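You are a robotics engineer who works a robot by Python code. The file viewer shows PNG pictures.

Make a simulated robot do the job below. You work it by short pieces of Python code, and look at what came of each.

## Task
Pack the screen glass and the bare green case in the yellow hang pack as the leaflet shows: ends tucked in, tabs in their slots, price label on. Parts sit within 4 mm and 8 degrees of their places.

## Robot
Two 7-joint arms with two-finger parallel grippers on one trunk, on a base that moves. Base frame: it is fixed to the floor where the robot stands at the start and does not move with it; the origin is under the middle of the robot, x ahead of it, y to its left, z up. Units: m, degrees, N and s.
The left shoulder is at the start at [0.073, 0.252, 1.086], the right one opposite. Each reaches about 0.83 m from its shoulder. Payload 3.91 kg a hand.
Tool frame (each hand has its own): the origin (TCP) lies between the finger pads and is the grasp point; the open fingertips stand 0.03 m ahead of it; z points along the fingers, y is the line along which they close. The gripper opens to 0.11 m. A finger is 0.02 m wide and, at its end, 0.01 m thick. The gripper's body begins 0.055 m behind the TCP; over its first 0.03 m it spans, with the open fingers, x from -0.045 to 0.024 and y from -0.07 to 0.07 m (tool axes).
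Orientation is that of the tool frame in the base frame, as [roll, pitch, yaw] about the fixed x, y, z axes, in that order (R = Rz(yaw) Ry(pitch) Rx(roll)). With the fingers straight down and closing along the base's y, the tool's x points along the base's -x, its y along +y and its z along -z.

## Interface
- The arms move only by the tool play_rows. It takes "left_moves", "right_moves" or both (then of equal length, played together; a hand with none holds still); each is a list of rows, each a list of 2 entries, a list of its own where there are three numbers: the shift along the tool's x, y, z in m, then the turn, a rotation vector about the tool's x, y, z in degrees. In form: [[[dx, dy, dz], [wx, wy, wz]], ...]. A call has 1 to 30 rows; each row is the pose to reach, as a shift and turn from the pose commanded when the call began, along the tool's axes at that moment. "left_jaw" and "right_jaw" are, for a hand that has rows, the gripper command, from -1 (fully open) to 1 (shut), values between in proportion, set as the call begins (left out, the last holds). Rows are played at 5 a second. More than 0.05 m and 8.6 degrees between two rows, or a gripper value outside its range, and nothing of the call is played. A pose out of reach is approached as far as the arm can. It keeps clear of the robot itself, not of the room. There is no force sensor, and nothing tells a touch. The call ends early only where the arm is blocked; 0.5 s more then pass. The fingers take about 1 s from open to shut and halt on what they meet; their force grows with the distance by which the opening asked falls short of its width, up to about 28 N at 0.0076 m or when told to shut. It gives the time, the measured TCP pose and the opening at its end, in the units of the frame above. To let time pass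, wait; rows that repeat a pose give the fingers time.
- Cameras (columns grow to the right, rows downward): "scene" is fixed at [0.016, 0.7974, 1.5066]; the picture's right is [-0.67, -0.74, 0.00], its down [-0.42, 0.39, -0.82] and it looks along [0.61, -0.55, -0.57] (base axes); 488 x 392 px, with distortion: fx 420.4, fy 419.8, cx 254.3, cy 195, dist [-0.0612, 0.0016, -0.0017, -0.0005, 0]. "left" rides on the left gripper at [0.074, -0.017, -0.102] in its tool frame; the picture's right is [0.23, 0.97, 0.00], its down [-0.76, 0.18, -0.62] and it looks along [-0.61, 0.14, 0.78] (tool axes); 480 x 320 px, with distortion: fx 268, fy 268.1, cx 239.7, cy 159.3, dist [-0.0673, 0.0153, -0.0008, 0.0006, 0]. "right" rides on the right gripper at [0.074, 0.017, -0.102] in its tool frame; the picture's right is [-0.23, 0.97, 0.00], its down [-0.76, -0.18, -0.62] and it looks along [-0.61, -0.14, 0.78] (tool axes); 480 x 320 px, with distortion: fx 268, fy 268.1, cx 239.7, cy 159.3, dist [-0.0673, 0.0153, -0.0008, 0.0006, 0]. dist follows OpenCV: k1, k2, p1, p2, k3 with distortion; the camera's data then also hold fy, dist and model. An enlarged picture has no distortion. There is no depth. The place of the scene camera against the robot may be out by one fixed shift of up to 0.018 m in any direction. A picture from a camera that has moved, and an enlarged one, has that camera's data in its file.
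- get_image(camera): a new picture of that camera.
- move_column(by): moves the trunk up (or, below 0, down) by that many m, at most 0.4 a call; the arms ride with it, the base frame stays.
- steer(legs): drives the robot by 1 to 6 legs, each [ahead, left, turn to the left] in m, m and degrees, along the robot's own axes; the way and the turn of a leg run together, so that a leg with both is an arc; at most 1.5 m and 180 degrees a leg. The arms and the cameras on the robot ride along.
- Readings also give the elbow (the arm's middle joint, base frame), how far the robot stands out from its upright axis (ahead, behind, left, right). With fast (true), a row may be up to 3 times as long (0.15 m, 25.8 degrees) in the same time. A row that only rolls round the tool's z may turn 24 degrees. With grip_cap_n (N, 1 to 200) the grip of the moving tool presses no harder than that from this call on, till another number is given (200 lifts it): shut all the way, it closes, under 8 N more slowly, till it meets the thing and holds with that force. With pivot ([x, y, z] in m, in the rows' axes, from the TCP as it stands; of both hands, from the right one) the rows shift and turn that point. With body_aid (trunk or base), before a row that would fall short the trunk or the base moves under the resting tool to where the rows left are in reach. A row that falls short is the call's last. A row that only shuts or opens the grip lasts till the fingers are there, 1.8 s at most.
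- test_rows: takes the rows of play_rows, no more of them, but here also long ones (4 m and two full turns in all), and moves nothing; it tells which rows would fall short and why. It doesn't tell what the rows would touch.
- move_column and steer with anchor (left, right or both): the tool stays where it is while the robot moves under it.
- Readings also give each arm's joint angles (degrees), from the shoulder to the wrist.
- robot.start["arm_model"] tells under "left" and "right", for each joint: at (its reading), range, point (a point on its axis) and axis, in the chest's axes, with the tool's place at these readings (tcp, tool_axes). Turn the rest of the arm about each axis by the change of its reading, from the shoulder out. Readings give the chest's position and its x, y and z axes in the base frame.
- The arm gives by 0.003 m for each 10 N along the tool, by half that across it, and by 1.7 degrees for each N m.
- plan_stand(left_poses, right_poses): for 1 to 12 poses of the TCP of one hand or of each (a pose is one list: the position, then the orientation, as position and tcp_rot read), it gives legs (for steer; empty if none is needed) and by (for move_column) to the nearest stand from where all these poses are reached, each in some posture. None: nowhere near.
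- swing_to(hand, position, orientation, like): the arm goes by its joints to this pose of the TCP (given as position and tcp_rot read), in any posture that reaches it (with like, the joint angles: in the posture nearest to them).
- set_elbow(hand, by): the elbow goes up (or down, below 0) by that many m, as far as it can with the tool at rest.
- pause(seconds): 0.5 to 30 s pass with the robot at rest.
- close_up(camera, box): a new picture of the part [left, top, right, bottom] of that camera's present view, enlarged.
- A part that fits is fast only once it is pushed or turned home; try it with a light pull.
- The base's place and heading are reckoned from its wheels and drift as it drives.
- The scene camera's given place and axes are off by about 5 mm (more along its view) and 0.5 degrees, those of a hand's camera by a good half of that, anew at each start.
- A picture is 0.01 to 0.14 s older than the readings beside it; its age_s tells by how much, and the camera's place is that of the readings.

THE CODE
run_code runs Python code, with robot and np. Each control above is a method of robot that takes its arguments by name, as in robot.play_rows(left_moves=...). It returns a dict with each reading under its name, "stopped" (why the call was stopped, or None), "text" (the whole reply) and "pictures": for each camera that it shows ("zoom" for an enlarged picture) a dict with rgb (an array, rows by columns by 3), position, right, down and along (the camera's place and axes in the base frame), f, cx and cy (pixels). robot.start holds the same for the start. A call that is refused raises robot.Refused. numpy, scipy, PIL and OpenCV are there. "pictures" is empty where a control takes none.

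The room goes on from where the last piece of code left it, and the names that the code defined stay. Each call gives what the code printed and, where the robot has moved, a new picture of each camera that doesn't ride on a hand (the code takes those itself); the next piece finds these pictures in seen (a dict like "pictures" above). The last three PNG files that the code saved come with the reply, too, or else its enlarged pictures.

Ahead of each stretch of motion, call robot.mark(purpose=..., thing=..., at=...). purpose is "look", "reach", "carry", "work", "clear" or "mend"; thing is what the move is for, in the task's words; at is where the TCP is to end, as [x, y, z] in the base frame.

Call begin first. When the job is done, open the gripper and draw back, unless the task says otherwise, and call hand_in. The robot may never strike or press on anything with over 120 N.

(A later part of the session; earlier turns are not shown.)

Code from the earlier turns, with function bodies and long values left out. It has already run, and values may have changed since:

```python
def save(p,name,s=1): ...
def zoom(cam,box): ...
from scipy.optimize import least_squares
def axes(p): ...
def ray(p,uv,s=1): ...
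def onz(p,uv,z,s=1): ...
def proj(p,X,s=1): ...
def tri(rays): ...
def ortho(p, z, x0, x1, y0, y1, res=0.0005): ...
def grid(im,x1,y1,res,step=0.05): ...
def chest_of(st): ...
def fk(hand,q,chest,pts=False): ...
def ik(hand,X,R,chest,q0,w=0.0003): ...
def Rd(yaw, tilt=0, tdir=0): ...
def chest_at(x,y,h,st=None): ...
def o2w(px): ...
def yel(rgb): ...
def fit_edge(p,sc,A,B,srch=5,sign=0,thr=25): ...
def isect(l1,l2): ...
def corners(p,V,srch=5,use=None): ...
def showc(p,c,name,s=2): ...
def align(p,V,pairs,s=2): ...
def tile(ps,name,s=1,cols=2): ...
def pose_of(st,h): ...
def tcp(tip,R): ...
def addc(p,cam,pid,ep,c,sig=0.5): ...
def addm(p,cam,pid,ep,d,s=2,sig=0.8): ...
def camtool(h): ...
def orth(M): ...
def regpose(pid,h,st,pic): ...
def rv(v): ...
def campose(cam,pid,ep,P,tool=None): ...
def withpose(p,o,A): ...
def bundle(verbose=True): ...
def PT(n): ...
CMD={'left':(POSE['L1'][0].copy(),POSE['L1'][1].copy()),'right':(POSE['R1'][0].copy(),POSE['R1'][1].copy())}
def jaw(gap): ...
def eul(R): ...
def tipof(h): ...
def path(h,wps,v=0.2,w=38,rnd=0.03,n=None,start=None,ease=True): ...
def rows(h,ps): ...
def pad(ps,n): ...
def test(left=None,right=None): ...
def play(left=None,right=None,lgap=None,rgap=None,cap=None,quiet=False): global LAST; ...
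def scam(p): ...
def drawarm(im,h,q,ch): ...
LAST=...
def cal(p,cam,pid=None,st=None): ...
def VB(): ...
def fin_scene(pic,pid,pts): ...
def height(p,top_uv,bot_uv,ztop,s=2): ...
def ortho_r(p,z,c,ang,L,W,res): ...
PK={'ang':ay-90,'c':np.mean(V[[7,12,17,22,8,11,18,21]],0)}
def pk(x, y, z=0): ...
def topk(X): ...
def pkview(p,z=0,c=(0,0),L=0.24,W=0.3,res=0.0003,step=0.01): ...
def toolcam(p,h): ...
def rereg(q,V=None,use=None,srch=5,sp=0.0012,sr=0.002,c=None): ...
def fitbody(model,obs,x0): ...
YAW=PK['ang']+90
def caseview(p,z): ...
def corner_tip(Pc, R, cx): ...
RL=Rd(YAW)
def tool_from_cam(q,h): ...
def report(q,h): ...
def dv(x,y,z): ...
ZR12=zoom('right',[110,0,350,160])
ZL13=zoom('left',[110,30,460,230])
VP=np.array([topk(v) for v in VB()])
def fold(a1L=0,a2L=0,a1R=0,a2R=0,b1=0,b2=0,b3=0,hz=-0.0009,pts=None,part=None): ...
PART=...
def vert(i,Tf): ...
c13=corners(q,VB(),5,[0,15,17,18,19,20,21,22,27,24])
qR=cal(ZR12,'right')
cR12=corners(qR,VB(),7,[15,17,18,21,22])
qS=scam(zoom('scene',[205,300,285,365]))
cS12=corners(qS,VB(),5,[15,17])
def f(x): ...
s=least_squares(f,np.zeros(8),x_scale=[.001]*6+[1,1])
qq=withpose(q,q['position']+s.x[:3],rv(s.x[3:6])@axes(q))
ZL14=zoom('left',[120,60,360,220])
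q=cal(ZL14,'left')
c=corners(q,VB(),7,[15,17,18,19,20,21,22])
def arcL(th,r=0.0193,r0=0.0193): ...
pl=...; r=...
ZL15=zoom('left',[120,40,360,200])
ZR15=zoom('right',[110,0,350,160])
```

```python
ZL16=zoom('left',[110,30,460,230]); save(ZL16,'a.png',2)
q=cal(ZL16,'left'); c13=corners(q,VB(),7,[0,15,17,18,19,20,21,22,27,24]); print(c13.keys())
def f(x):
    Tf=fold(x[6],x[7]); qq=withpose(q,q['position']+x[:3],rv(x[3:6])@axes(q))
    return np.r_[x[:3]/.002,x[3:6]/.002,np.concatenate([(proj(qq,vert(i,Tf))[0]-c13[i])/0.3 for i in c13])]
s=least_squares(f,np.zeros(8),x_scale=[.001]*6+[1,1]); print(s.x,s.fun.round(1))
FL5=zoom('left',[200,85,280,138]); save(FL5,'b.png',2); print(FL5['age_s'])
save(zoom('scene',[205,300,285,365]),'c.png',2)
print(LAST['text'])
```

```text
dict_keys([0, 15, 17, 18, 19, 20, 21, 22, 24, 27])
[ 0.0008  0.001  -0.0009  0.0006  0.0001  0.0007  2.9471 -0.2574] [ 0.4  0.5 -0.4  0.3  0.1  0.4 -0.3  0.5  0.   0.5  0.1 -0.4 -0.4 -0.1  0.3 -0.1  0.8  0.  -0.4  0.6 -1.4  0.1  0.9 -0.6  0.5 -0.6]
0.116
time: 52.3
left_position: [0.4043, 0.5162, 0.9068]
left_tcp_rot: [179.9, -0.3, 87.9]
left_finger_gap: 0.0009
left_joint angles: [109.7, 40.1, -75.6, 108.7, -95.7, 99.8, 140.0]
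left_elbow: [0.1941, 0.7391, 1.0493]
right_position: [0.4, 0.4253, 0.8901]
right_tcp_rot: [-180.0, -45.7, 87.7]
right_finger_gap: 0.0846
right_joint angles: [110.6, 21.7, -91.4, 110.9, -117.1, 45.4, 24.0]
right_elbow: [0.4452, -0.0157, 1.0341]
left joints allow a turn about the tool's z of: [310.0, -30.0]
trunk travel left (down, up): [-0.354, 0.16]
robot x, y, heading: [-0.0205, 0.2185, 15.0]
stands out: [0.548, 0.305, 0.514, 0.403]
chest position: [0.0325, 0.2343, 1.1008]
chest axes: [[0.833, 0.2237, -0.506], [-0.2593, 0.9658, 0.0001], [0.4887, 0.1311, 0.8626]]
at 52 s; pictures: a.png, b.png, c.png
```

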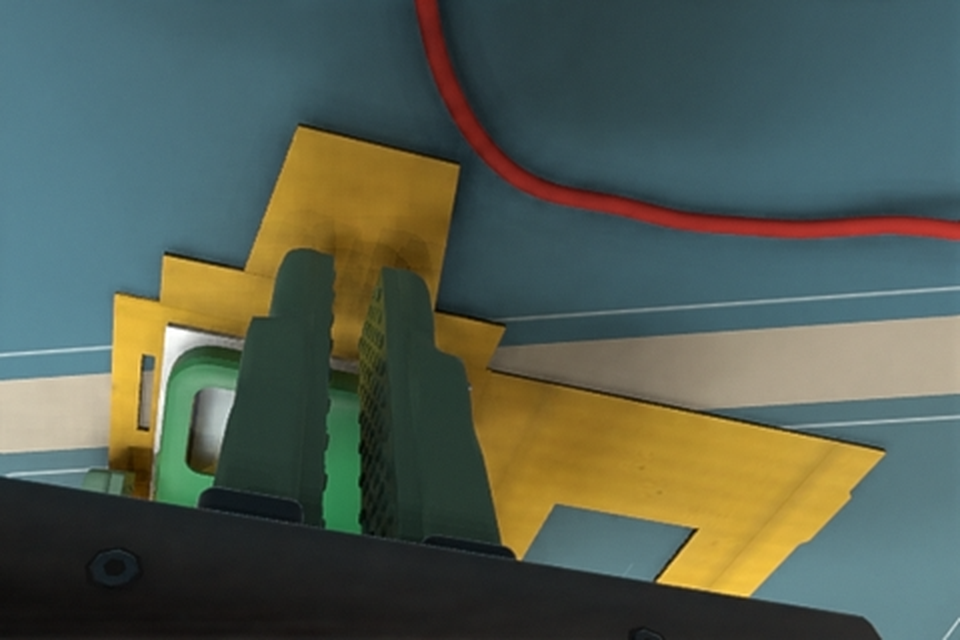

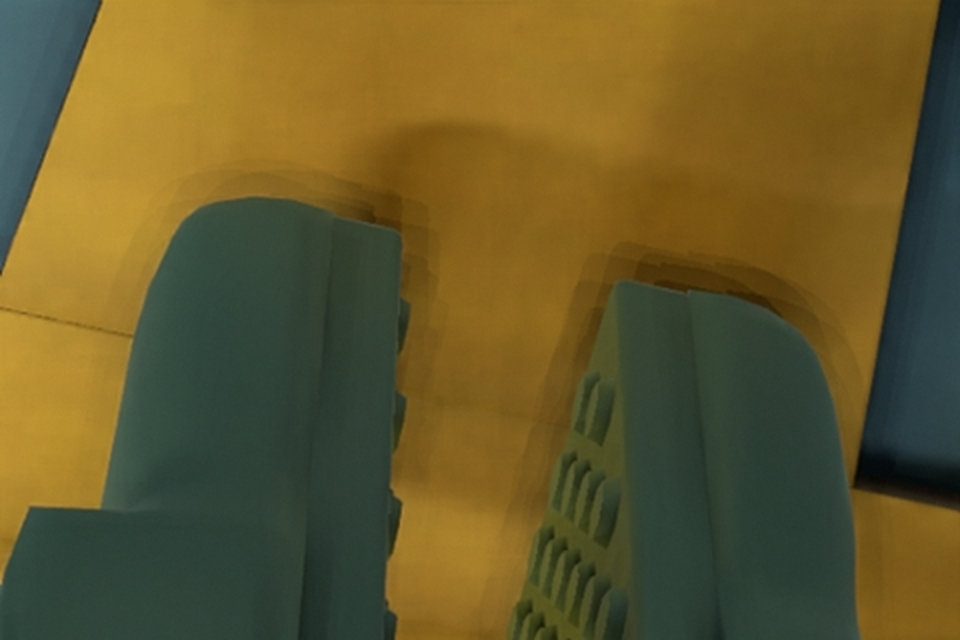

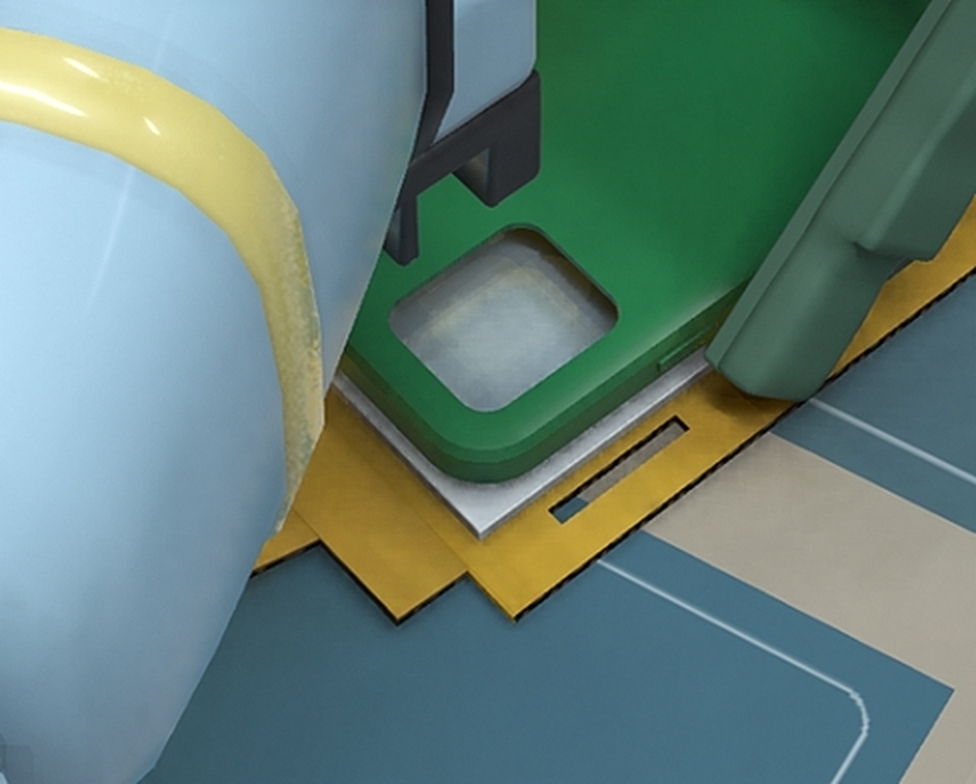

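```python
qq=withpose(q,q['position']+s.x[:3],rv(s.x[3:6])@axes(q))
print('cable',[(topk(onz(qq,u,PK['c'][2],2))*1000).round(0) for u in ((416,0),(425,50),(445,100),(470,140),(500,175))])
XL,RLm=report(qq,'left')
GL=0.055
def spatL(y,z,lam,x=-0.005,g=None):
    R=Rd(YAW-90,lam,YAW); return (pk(x,y,z)+(g or GL)/2*R[:,1],R)   # (tip centre,R) for the outer pad's tip edge at (x,y,z)
pl=path('left',[(pk(0,0.108,0.035),Rd(YAW-20,3,YAW)),spatL(0.139,0.028,15),spatL(0.139,0.008,15)],v=0.1,w=36,rnd=0.01); print(len(pl))
chk=chest_of(LAST); qq0=np.array(LAST['left_joint angles'])
for w in (spatL(0.139,0.003,15),spatL(0.12,0.02,45),spatL(0.08,0.008,40),spatL(0.06,0.02,40)):
    print(ik('left',tcp(*w),w[1],chk,np.array([110,41,-78,110,-96,97,50.]))[0].round(0))
if test(left=pl):
    robot.mark(purpose='mend',thing='hang pack, left end',at=pl[-1][0].tolist())
    play(left=pl,lgap=GL)
L17=robot.get_image(camera='left')['pictures']['left']; save(L17,'a.png',2)
R17=robot.get_image(camera='right')['pictures']['right']; save(R17,'b.png',2)
```

```text
cable [array([ -0., 159.,   0.]), array([  4., 152.,   0.]), array([ 11., 144.,   0.]), array([ 18., 138.,   0.]), array([ 27., 132.,   0.])]
left tip in pack mm [  0.4 103.4  14.9] minus cmd [ 0.5  1.7 -2.1] rot [ 0.37 -0.09  0.04]
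18
[106.  48. -72. 107. -86.  90.  41.]
[ 94.  52. -59.  99. -64.  82.  25.]
[ 95.  49. -62. 104. -71.  79.  33.]
[ 96.  47. -62. 106. -71.  79.  37.]
test: every row is in reach
left t 56.4 tip [0.3995 0.528  0.8731] err mm [-1.1  1.1 -2.9] deg [ 0.18 -0.51 -0.08] gap 0.0549 q [104.0, 47.6, -69.5, 107.2, -87.2, 91.1, 40.7]
at 56 s; pictures: scene, a.png, b.png
```

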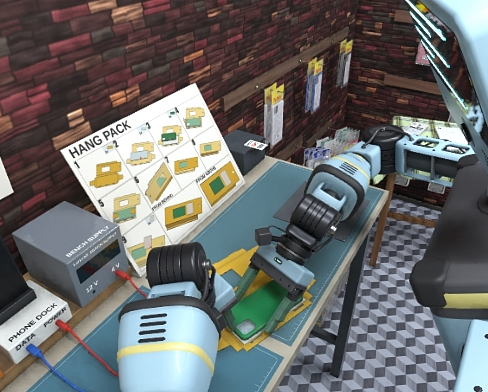

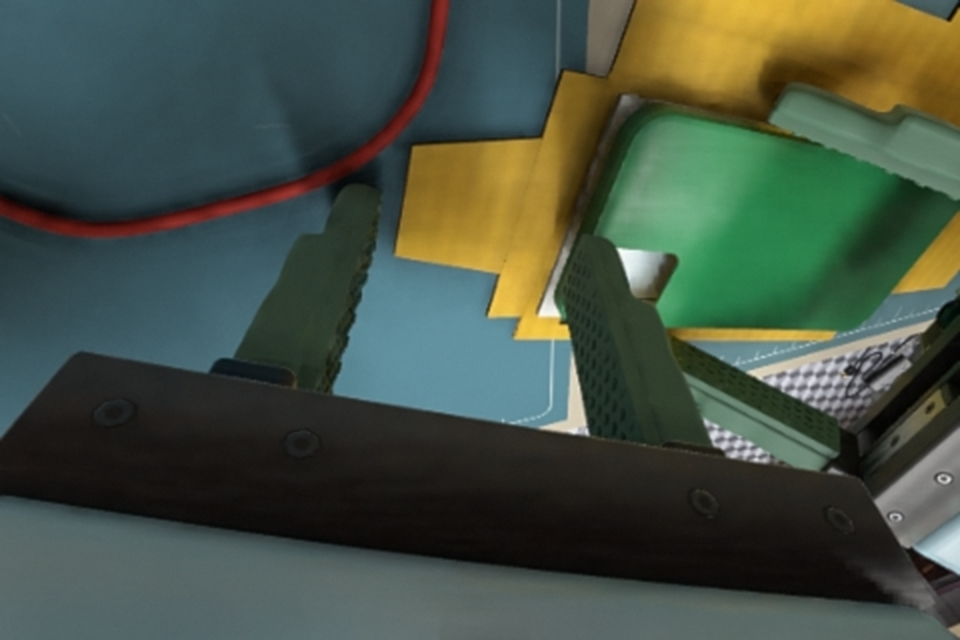

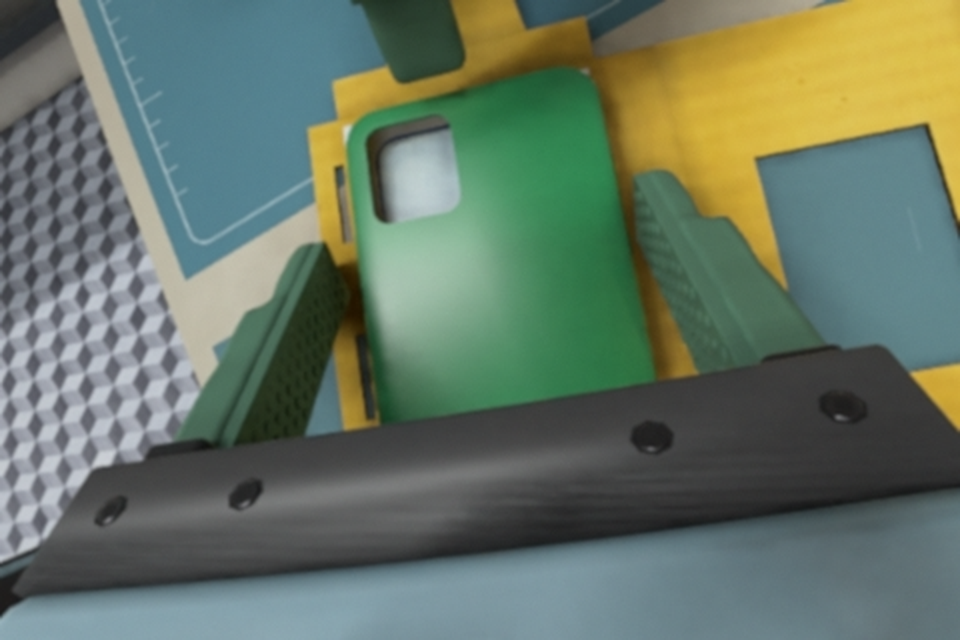

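```python
STATE=dict(a1L=3,a2L=0,a1R=0,a2R=0,b1=0,b2=0,b3=0)
def Vstate(st):
    Tf=fold(**st); V=np.array([pk(*v) for v in VP])
    for i in PART: V[i]=vert(i,Tf)
    return V
def fitstate(q,c,free,sp=0.002,sr=0.003,sig=0.4,upd=True):
    def mk(x): return withpose(q,q['position']+x[:3],rv(x[3:6])@axes(q))
    def st(x): d=dict(STATE); d.update(zip(free,x[6:])); return d
    def f(x):
        Tf=fold(**st(x)); qq=mk(x)
        return np.r_[x[:3]/sp,x[3:6]/sr,np.concatenate([(proj(qq,vert(i,Tf))[0]-c[i])/sig for i in c])]
    s=least_squares(f,np.r_[np.zeros(6),[STATE[k] for k in free]],x_scale=[.001]*6+[1]*len(free),loss='soft_l1')
    print('fit',list(c),'cam',(s.x[:6]*1000).round(1),dict(zip(free,s.x[6:].round(1))),'maxres',(abs(s.fun[6:]).max()*sig).round(1))
    if upd: STATE.update(zip(free,s.x[6:]))
    return mk(s.x)
def px(d,s=2): return {k:(np.array(v,float)+.5)/s-.5 for k,v in d.items()}
def noseL(X,R,g=None): return (topk(X+R@np.array([0,-(g or GL)/2,0.03]))*1000).round(1)
ZL17=zoom('left',[140,20,380,180]); q=cal(ZL17,'left'); c=corners(q,Vstate(STATE),7,[15,17,18,19,20,21,22]); showc(ZL17,c,'a.png')
XL,RLm=report(fitstate(q,c,['a1L','a2L']),'left'); print(noseL(XL,RLm),noseL(*CMD['left']))
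```

```text
fit [15, 17, 18, 19, 20, 21, 22] cam [ 1.1 -1.  -0.3 -0.3 -3.5  0.9] {'a1L': np.float64(2.5), 'a2L': np.float64(0.6)} maxres 0.8
left tip in pack mm [ -5.  112.5  11.9] minus cmd [-0.   0.  -3.2] rot [ 0.17 -0.68 -0.02]
[ -4.9 139.1   4.9] [ -5. 139.   8.]
at 56 s; pictures: a.png
```

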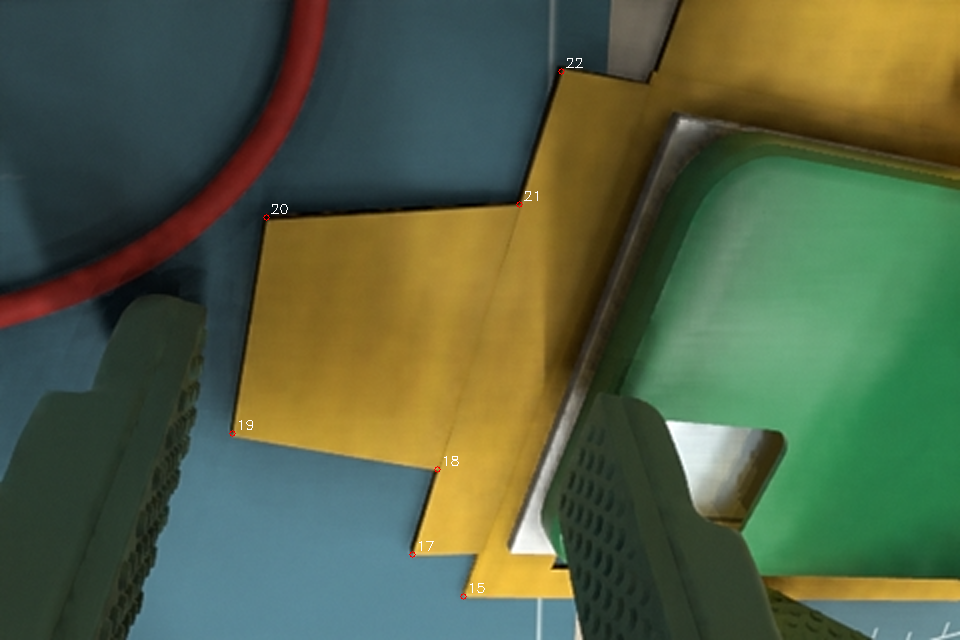

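```python
CMD['left']=(XL,RLm)
def lookL(box=[140,20,380,180],ids=(15,17,18,19,20,21,22),free=('a1L','a2L'),srch=7,name='a.png'):
    global ZLx,qx
    ZLx=zoom('left',box); q=cal(ZLx,'left'); c=corners(q,Vstate(STATE),srch,list(ids)); showc(ZLx,c,name)
    qx=fitstate(q,c,list(free)) if len(c)>=3 else q
    X,R=report(qx,'left'); print('nose',noseL(X,R),'cmd',noseL(*CMD['left'])); return X,R
pl=path('left',[spatL(0.1355,-0.002,15)],n=3)
robot.mark(purpose='reach',thing='hang pack, left end',at=pl[-1][0].tolist())
play(left=pl); XL,RLm=lookL()
```

```text
left t 57.3 tip [0.4007 0.5269 0.8691] err mm [0.5 3.4 3.1] deg [0.3  0.09 0.12] gap 0.0551 q [103.8, 46.9, -69.7, 106.5, -87.3, 91.4, 40.9]
fit [15, 17, 18, 19, 20, 21, 22] cam [-0.4 -0.8 -0.5 -0.2 -3.1 -1.4] {'a1L': np.float64(2.6), 'a2L': np.float64(1.5)} maxres 0.4
left tip in pack mm [ -4.9 110.8   8.2] minus cmd [0.1 1.8 3.1] rot [0.25 0.03 0.05]
nose [ -5.  137.4   1.2] cmd [ -5.  135.5  -2. ]
at 57 s; pictures: scene, a.png
```

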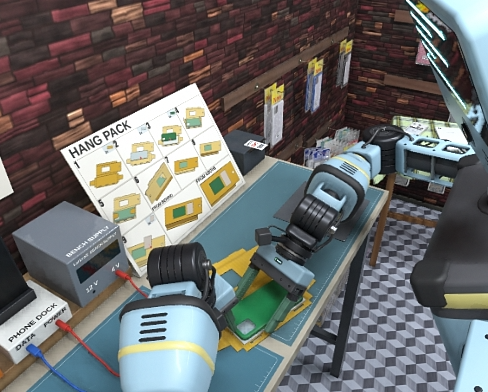

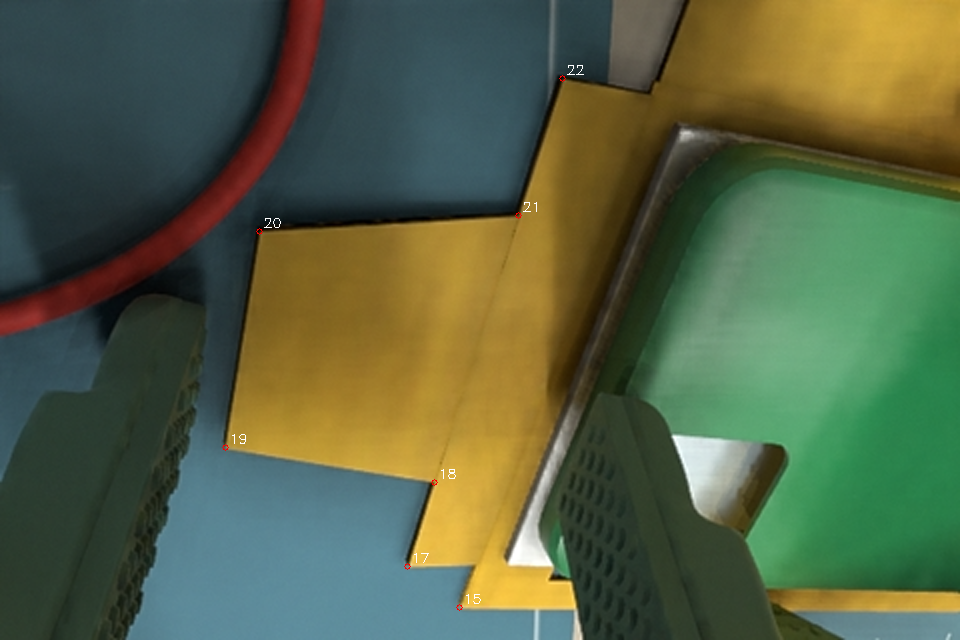

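```python
GL0=GL; GL=0.042
pl=path('left',[spatL(0.1355,-0.0015,10)],n=2)
robot.mark(purpose='work',thing='hang pack, left end',at=tcp(*spatL(0.1295,0.008,16)).tolist())
pl=pl+[(tcp(*w),w[1]) for w in (spatL(0.133,-0.0015,10),spatL(0.131,-0.001,10),spatL(0.1305,0.002,11),spatL(0.1302,0.005,13),spatL(0.1295,0.008,16))]
play(left=pl,lgap=GL)
STATE.update(a1L=7,a2L=8)
XL,RLm=lookL(srch=12)
save(zoom('right',[110,0,350,160]),'b.png',2)
```

```text
left t 59.1 tip [0.4006 0.5249 0.8742] err mm [ 0.7  1.2 -0.5] deg [0.02 0.6  0.22] gap 0.0419 q [103.8, 47.1, -68.7, 106.0, -85.8, 91.7, 40.4]
fit [15, 17, 18, 19, 20, 21, 22] cam [ 0.1  0.3 -0.6  0.2 -1.4 -1.7] {'a1L': np.float64(8.1), 'a2L': np.float64(6.3)} maxres 0.3
left tip in pack mm [ -4.8 111.3  13.7] minus cmd [ 0.2  2.  -0.1] rot [0.02 0.45 0.11]
nose [ -4.9 131.5   7.9] cmd [ -5.  129.5   8. ]
at 59 s; pictures: scene, a.png, b.png
```

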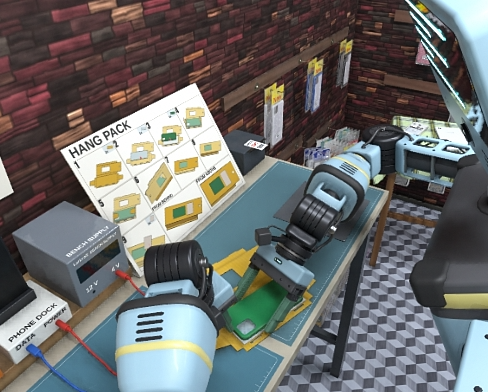

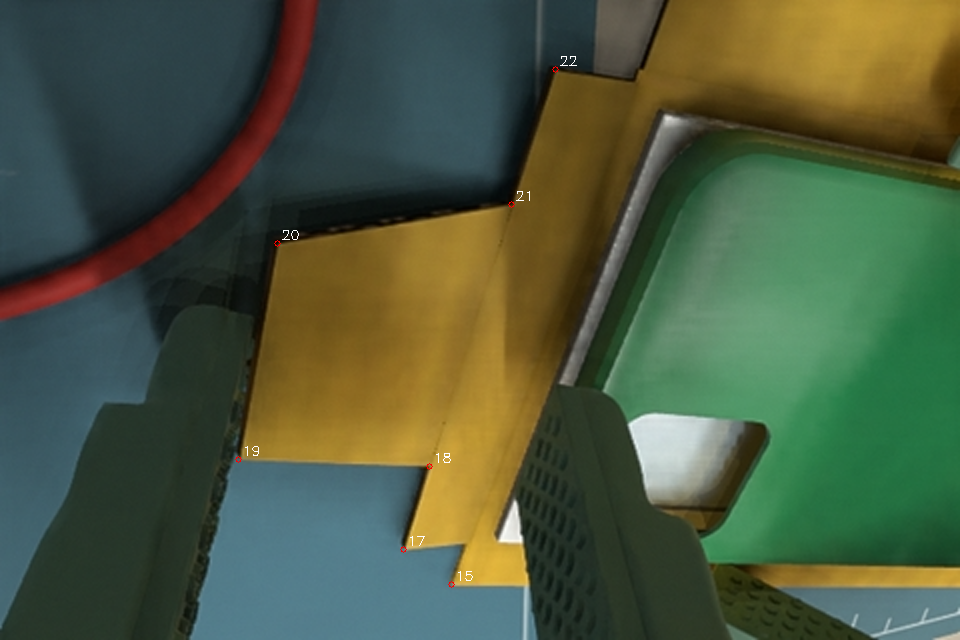

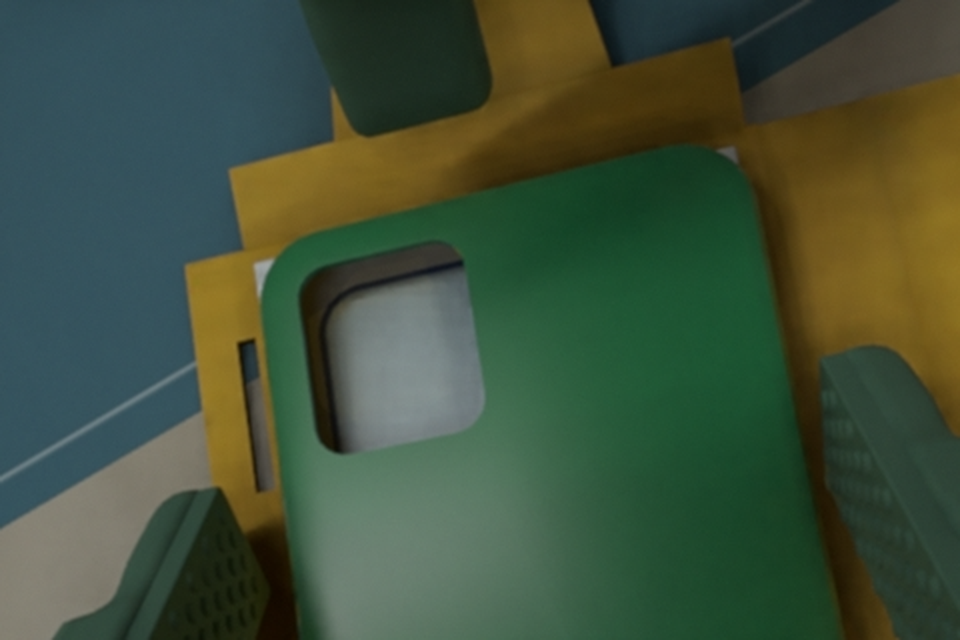

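```python
def P_(ws): return [(tcp(*w),w[1]) for w in ws]
GL=0.042
pl=P_([spatL(0.1282,0.0105,22),spatL(0.1262,0.014,29),spatL(0.1238,0.018,36),spatL(0.1205,0.0205,42),spatL(0.115,0.019,45),spatL(0.108,0.014,45),spatL(0.101,0.0095,45),spatL(0.096,0.009,45)])
if test(left=pl):
    robot.mark(purpose='work',thing='hang pack, left end',at=pl[-1][0].tolist())
    play(left=pl)
STATE.update(a1L=35,a2L=15)
ZLx=zoom('left',[120,20,390,200]); save(ZLx,'a.png',2)
save(zoom('right',[110,0,350,160]),'b.png',2)
save(zoom('scene',[195,290,285,365]),'c.png',2)
```

```text
test: every row is in reach
left t 61.0 tip [0.3991 0.4966 0.8862] err mm [-0.1  1.   1.4] deg [0.01 0.3  0.22] gap 0.0419 q [93.1, 51.2, -60.6, 100.3, -65.3, 79.4, 26.3]
at 61 s; pictures: scene, a.png, b.png, c.png
```

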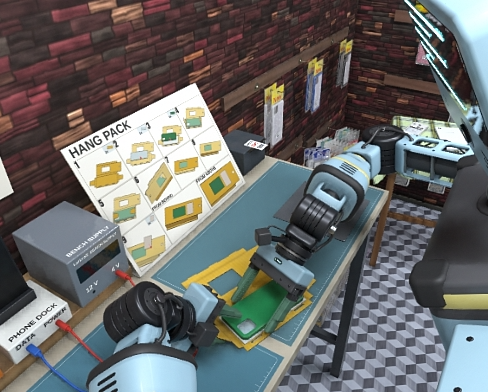

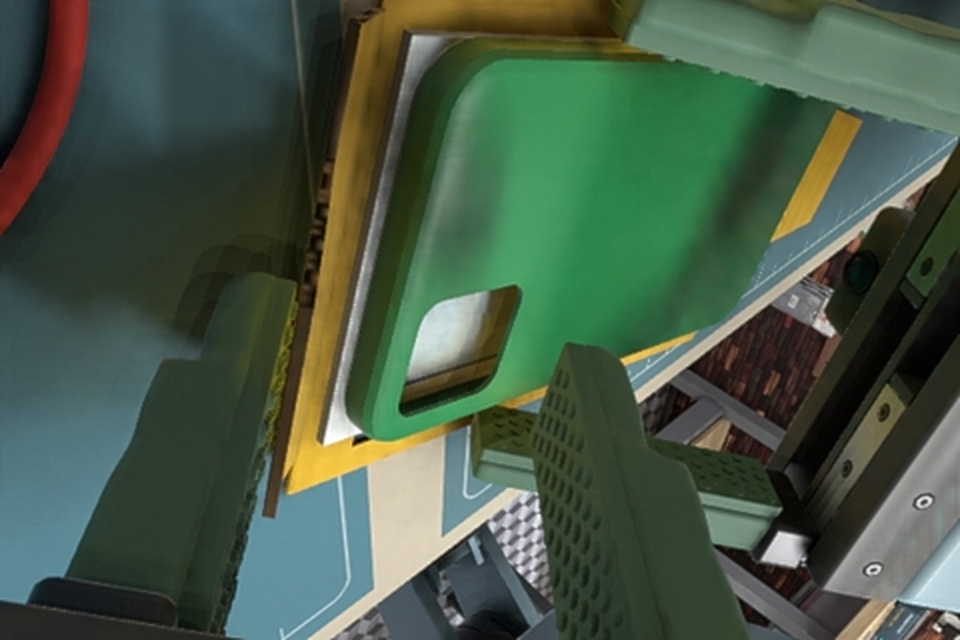

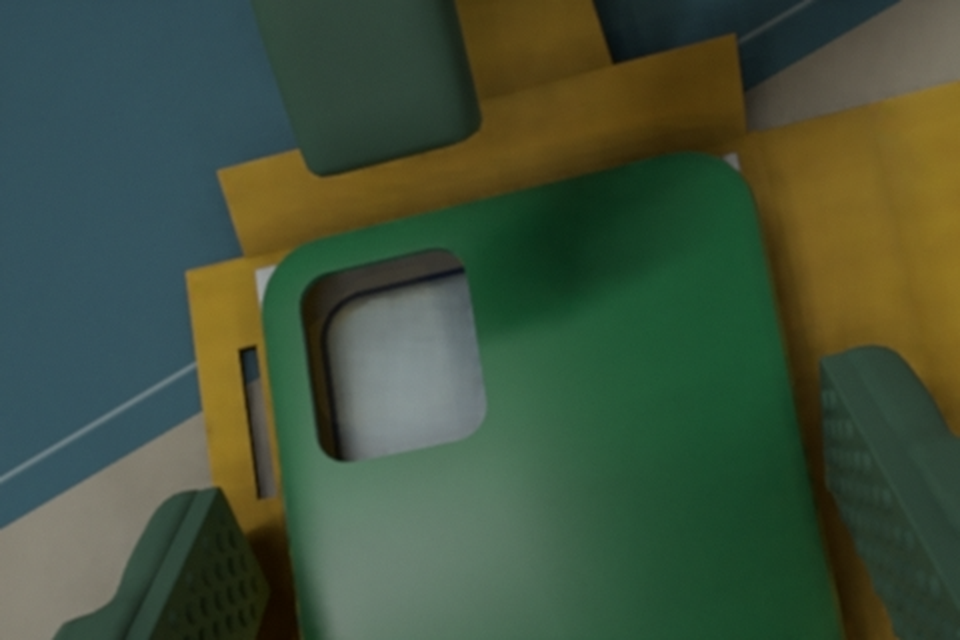

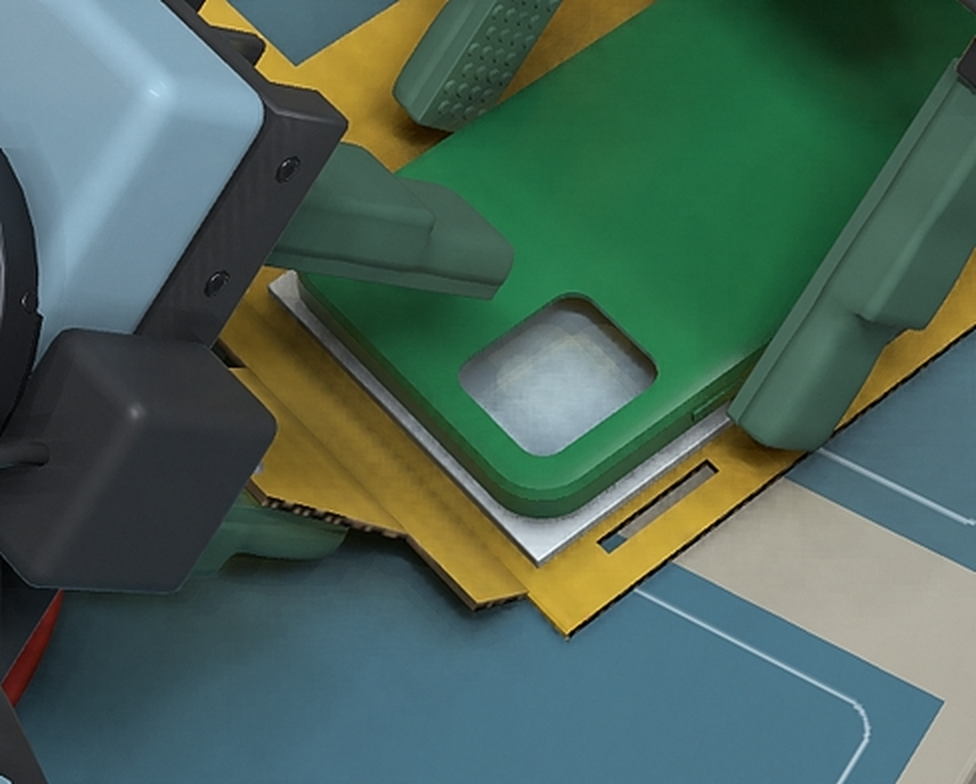

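```python
qs=scam(zoom('scene',[195,290,285,365]))
print((topk(onz(qs,(567,634),PK['c'][2],2))-VP[15])*1000)
def fitpack(obs,free,pose=True,upd=True):
    # obs: (calibrated pic, vertex id or (part,xyz), uv at 2x); fits planar pose shift of the pack and angles
    def unp(x): d=dict(STATE); d.update(zip(free,x[3:])); return d
    def f(x):
        Tf=fold(**unp(x)); out=[]
        for p,i,u in obs:
            part,v=(PART[i],VP[i]) if isinstance(i,int) else (i[0],np.array(i[1]))
            R,t=Tf[part]; w=rv([0,0,x[2]])@(R@v+t)+[x[0],x[1],0]; out.append((proj(p,pk(*w),2)[0]-np.array(u))/2)
        return np.r_[np.concatenate(out),x[:2]/(0.003 if pose else 1e-6),x[2]/(0.01 if pose else 1e-6)]
    s=least_squares(f,np.r_[0,0,0,[STATE[k] for k in free]],x_scale=[.001]*3+[1]*len(free))
    print('pack shift mm',(s.x[:2]*1000).round(1),'deg',np.degrees(s.x[2]).round(2),dict(zip(free,s.x[3:].round(1).tolist())),'res',(s.fun[:-3]*2).round(0))
    if upd:
        STATE.update(zip(free,s.x[3:])); PK['c']=pk(s.x[0],s.x[1],0); PK['ang']+=np.degrees(s.x[2])
fitpack([(qs,15,(567,634)),(qs,17,(476,601)),(qs,18,(405,532)),(qs,19,(264,496))],['a1L','a2L'],upd=False)
print(noseL(*pose_of(LAST,'left')))
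```

```text
[-0.0816 -1.5275 -0.    ]
pack shift mm [ 0.6 -1.2] deg 0.15 {'a1L': 32.6, 'a2L': 13.6} res [-3. -1. -0.  1.  3.  0.  0.  0.]
[-5.3 97.  10.4]
at 61 s; pictures: 163_zoom.png
```

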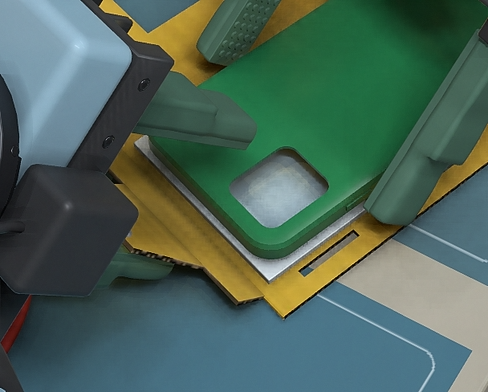

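```python
PK['c']=pk(0,-0.0013,0)
def wallpt(th,r=0.0125,off=0.0016):
    a=np.radians(th); return 0.0832+r*np.cos(a)+off*np.sin(a), -0.0009+r*np.sin(a)-off*np.cos(a)
ws=[]
GL=0.048
for th in (50,62,75,88,100,110):
    y,z=wallpt(th); ws.append(spatL(y-0.0012,z+0.0005,45))
pl=P_(ws); X,R=CMD['right']; pr=[(X-[0,0,0.001],R)]
if test(left=pl,right=pr):
    robot.mark(purpose='work',thing='hang pack, left end',at=pl[-1][0].tolist())
    play(left=pl,right=pr,lgap=GL)
ZLx=zoom('left',[120,20,390,200]); save(ZLx,'a.png',2)
save(zoom('right',[110,0,350,160]),'b.png',2)
ZSx=zoom('scene',[195,290,285,365]); save(ZSx,'c.png',2)
```

```text
test: every row is in reach
left t 62.7 tip [0.3979 0.4757 0.8913] err mm [-0.6  0.2  1.6] deg [0.3  0.09 0.22] gap 0.0482 q [93.7, 49.7, -60.9, 102.5, -66.5, 78.1, 29.9]
right t 62.7 tip [0.4011 0.4478 0.8683] err mm [-1.3  1.5  3.4] deg [ 0.7   0.04 -0.11] gap 0.0846 q [110.8, 21.7, -91.3, 111.0, -117.0, 45.6, 24.0]
at 63 s; pictures: scene, a.png, b.png, c.png
```

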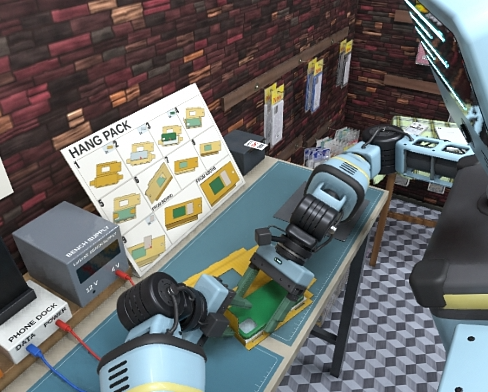

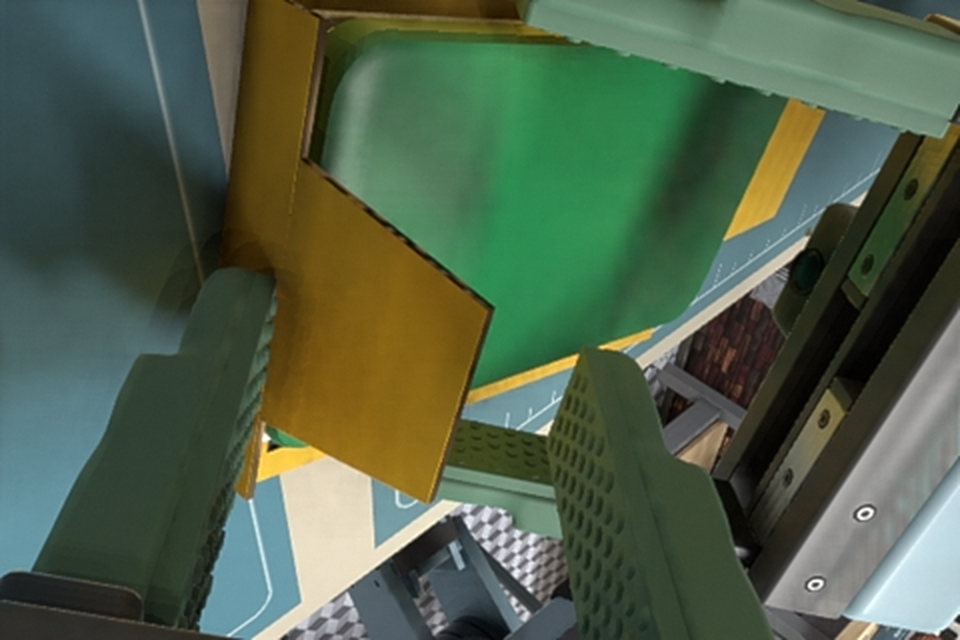

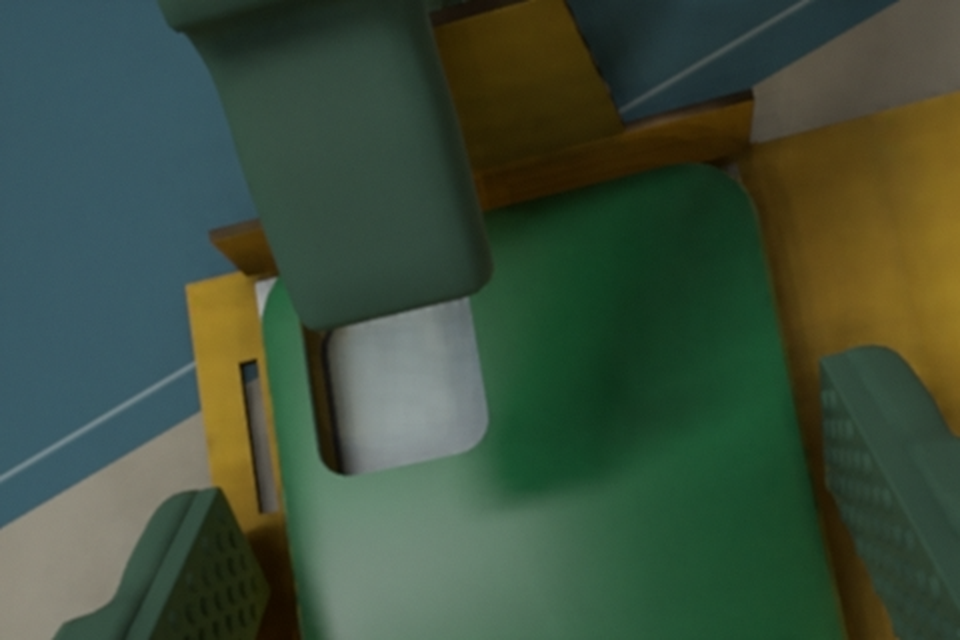

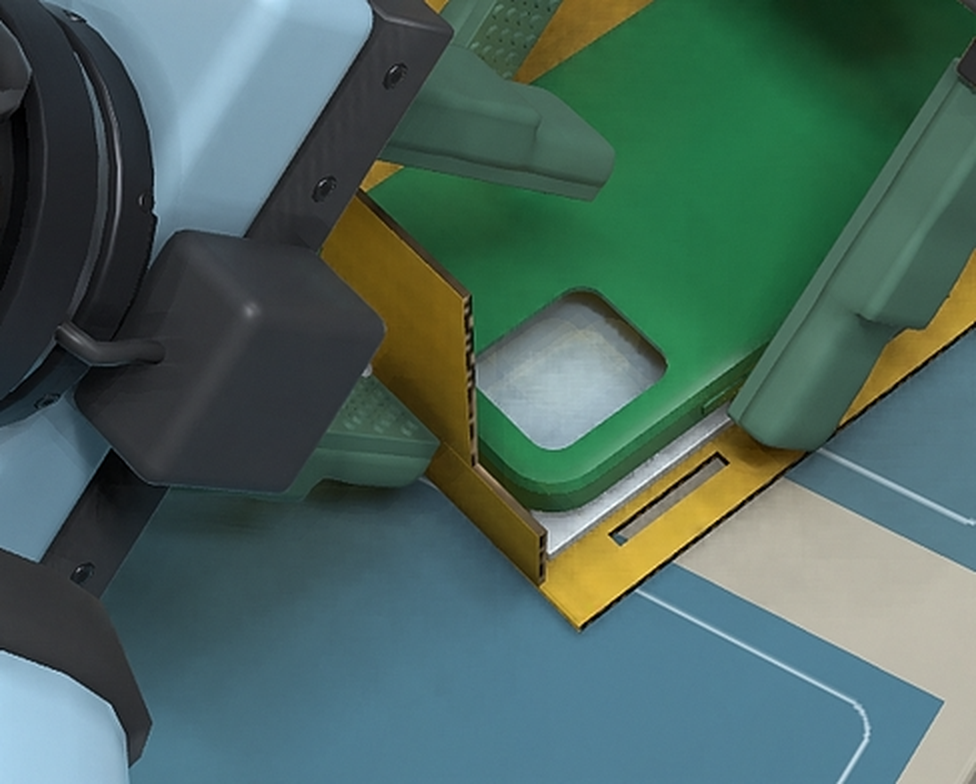

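```python
qs=scam(ZSx); STATE.update(a1L=92,a2L=5)
fitpack([(qs,15,(580,626)),(qs,('base',[-.045,.0675,0]),(622,545)),(qs,('base',[-.041,.042,0]),(716,452)),(qs,17,(546,531)),(qs,18,(478,462)),(qs,19,(472,295)),(qs,('wL',[-.0414,.0972,-.0018]),(539,535)),(qs,('tL',[-.017,.1332,-.0018]),(464,299))],['a1L','a2L'])
print(noseL(*pose_of(LAST,'left')))
for n,u,z in (('glass',(551,553),0.0022),):print(topk(onz(qs,u,PK['c'][2]+z,2))*1000)
```

```text
pack shift mm [ 0.1 -2.5] deg 0.09 {'a1L': 93.1, 'a2L': 3.9} res [-3. -0.  1.  1.  0. -2.  1.  0.  1.  1. -0. -1. -0.  2. -0.  0.]
[-5.7 82.2 13.5]
[-39.1203  78.8948   2.2   ]
at 63 s; pictures: none, as the robot has not moved
```

```python
t=tipof('left'); R=CMD['left'][1]
pl=P_([(t+dv(0,-0.002,-0.0003),R),(t+dv(0,-0.0035,-0.0006),R)])
robot.mark(purpose='work',thing='hang pack, left end',at=pl[-1][0].tolist()); play(left=pl)
ZSa=zoom('scene',[195,290,285,365]); save(ZSa,'a.png',2)
pl=P_([(t+dv(0,0.002,0.0),R),(t+dv(0,0.009,0.002),R)])
robot.mark(purpose='clear',thing='hang pack, left end',at=pl[-1][0].tolist()); play(left=pl)
ZSx=zoom('scene',[195,290,285,365]); save(ZSx,'b.png',2)
ZLx=zoom('left',[120,20,390,200]); save(ZLx,'c.png',2)
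```

```text
left t 63.3 tip [0.3989 0.4738 0.8917] err mm [0.5 1.8 2.6] deg [0.2  0.09 0.22] gap 0.0479 q [93.7, 49.4, -61.1, 102.7, -66.7, 77.8, 30.3]
left t 64.9 tip [0.4001 0.4848 0.8941] err mm [1.4 0.4 2.3] deg [0.11 0.3  0.22] gap 0.0481 q [93.8, 50.1, -60.5, 101.4, -65.8, 79.0, 28.7]
at 65 s; pictures: scene, a.png, b.png, c.png
```

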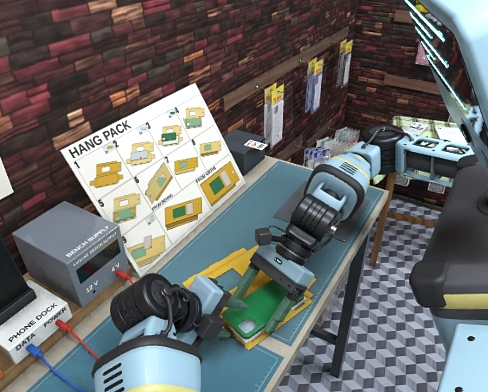

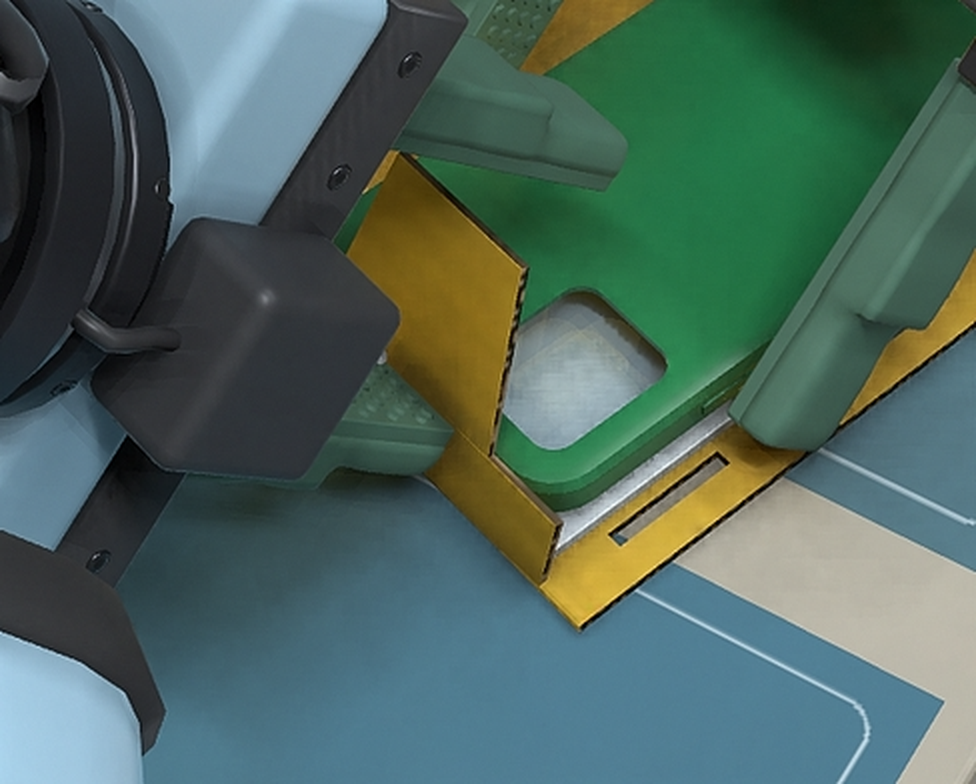

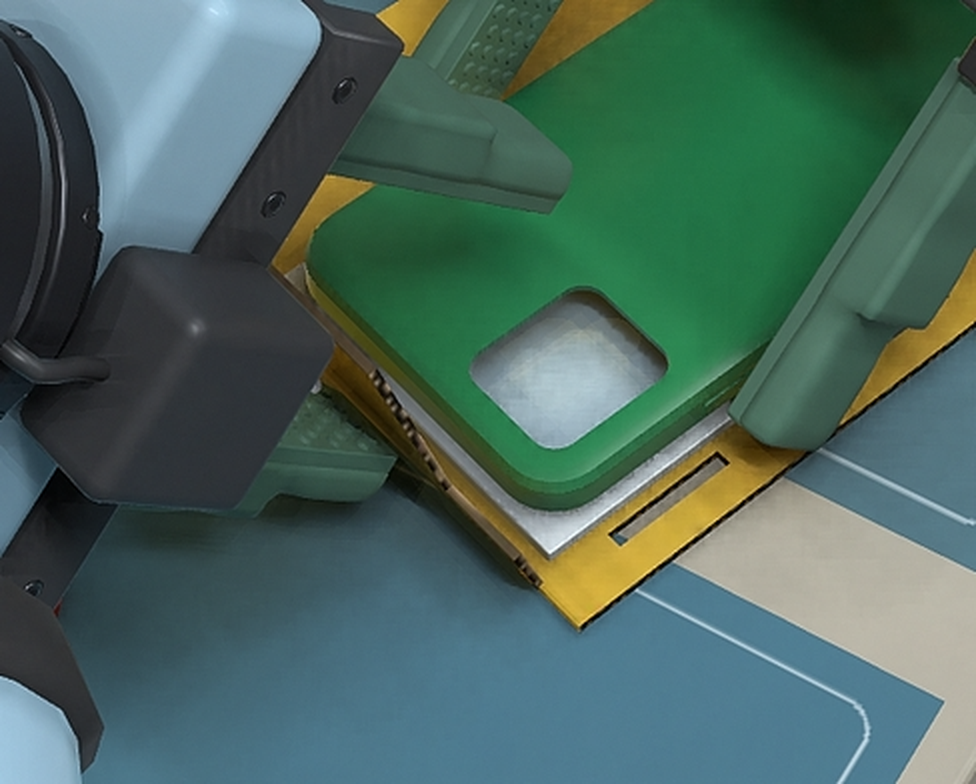

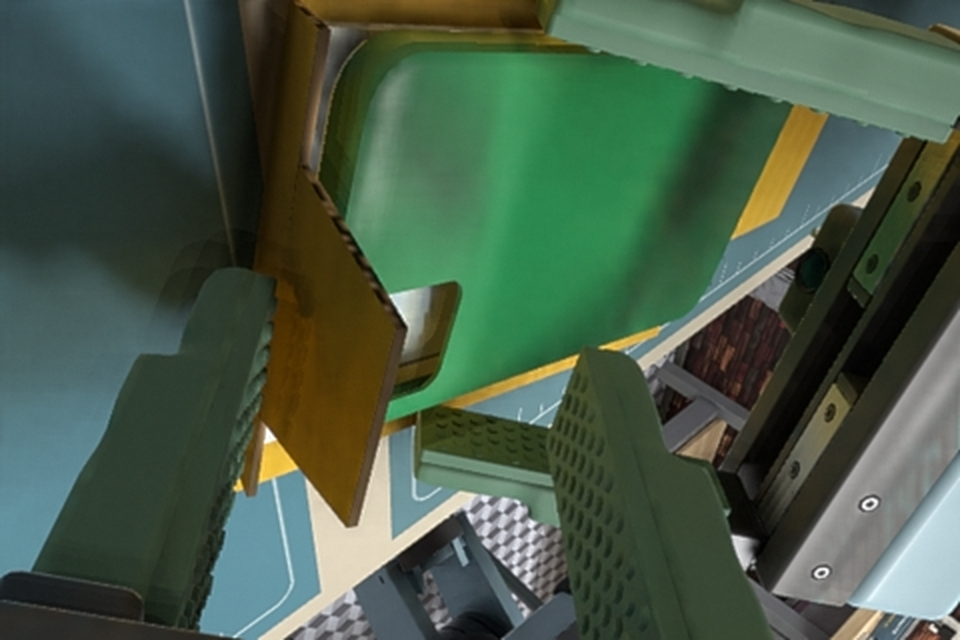

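```python
qs=scam(ZSa); STATE.update(a1L=105)
fitpack([(qs,15,(580,626)),(qs,17,(561,521)),(qs,18,(496,453)),(qs,19,(527,267))],['a1L','a2L'],pose=False,upd=False)
qs=scam(ZSx); STATE.update(a1L=65)
fitpack([(qs,15,(580,626)),(qs,17,(521,556)),(qs,18,(450,484)),(qs,19,(379,370))],['a1L','a2L'],pose=False)
print(noseL(*pose_of(LAST,'left')))
ZSy=zoom('scene',[195,290,285,365]); save(ZSy,'a.png',2)
```

```text
pack shift mm [ 0. -0.] deg 0.0 {'a1L': 108.4, 'a2L': 2.9} res [-3. -0.  2.  2. -1.  1.  0.  0.]
pack shift mm [-0. -0.] deg 0.0 {'a1L': 67.3, 'a2L': 6.3} res [-3. -0. -2. -2.  1.  1. -3. -3.]
[-3.8 91.3 16.2]
at 65 s; pictures: a.png
```

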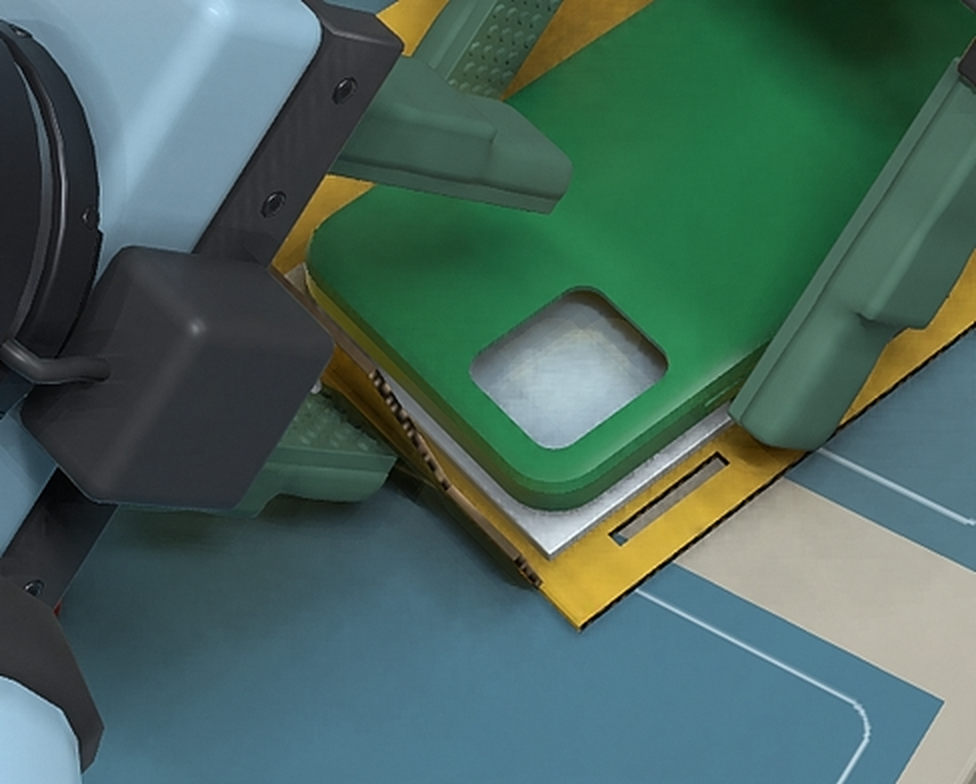

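```python
YAW=PK['ang']+90
def spatR(y,z,lam,x=0.0,g=None):
    R=Rd(YAW-90,lam,YAW+180); return (pk(x,y,z)-(g or GR)/2*R[:,1],R)
GR=0.042
chk=chest_of(LAST)
for w in (spatR(-0.135,0.0,3.5),spatR(-0.12,0.02,45),spatR(-0.08,0.012,45),spatR(-0.12,0.0,3.5,0.135),spatR(-0.1,0.08,45,0.09),spatR(-0.06,0.02,45,-0.01)):
    q_,e=ik('right',tcp(*w),w[1],chk,np.array([110,15,-80,105,-99,95,100.])); print(q_.round(0),round(e,3))
tr=tipof('right'); tl=tipof('left')
pr=path('right',[(tr+[0,0,0.022],CMD['right'][1]),(pk(0,-0.02,0.042),Rd(YAW-18,34,YAW+180))],n=7,rnd=0.008)
GL=0.095
pl=path('left',[(tl+[0,0,0.009],CMD['left'][1]),spatL(0.110,0.014,25)],n=7,rnd=0.004)
pl[0]=(tcp(tl+[0,0,0.005],CMD['left'][1]),CMD['left'][1]); pl[1]=(tcp(tl+[0,0,0.008],pl[1][1]),pl[1][1])
print([noseL(*p) for p in pl])
if test(left=pl,right=pr):
    robot.mark(purpose='reach',thing='hang pack, right end',at=tcp(*spatR(-0.137,0.005,3.5)).tolist())
    play(left=pl,right=pr,lgap=GL)
ZSx=zoom('scene',[195,270,325,365]); save(ZSx,'b.png',2)
ZLx=zoom('left',[100,0,400,200]); save(ZLx,'c.png',2)
```

```text
[109.  22. -79. 113. -98.  96. 107.] 0.0
[  92.   44.  -66.  131. -110.   61.   99.] 0.0
[  92.   36.  -67.  127. -114.   62.  101.] 0.0
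[112.  19. -79.  85. -98.  94.  81.] 0.0
[ 99.  38. -59. 113. -96.  67.  85.] 0.0
[  93.   32.  -68.  126. -116.   65.  104.] 0.0
[array([ -5. , 107.4,   2.3]), array([ -5. , 109.1,   7.1]), array([ -5. , 108.8,   8.6]), array([ -5. , 109.4,  10.2]), array([ -5. , 109.8,  11.9]), array([ -5. , 110. ,  13.4]), array([ -5., 110.,  14.])]
test: every row is in reach
left t 66.8 tip [0.3999 0.4789 0.8961] err mm [1.6 1.3 1.1] deg [0.12 0.5  0.03] gap 0.0954 q [103.6, 45.1, -67.0, 106.9, -79.7, 87.2, 43.3]
right t 66.8 tip [0.3997 0.3894 0.9025] err mm [-0.6 -1.1 -0.5] deg [0.08 0.26 0.1 ] gap 0.0846 q [117.6, 25.8, -87.7, 116.0, -102.6, 59.6, 37.8]
at 67 s; pictures: scene, b.png, c.png
```

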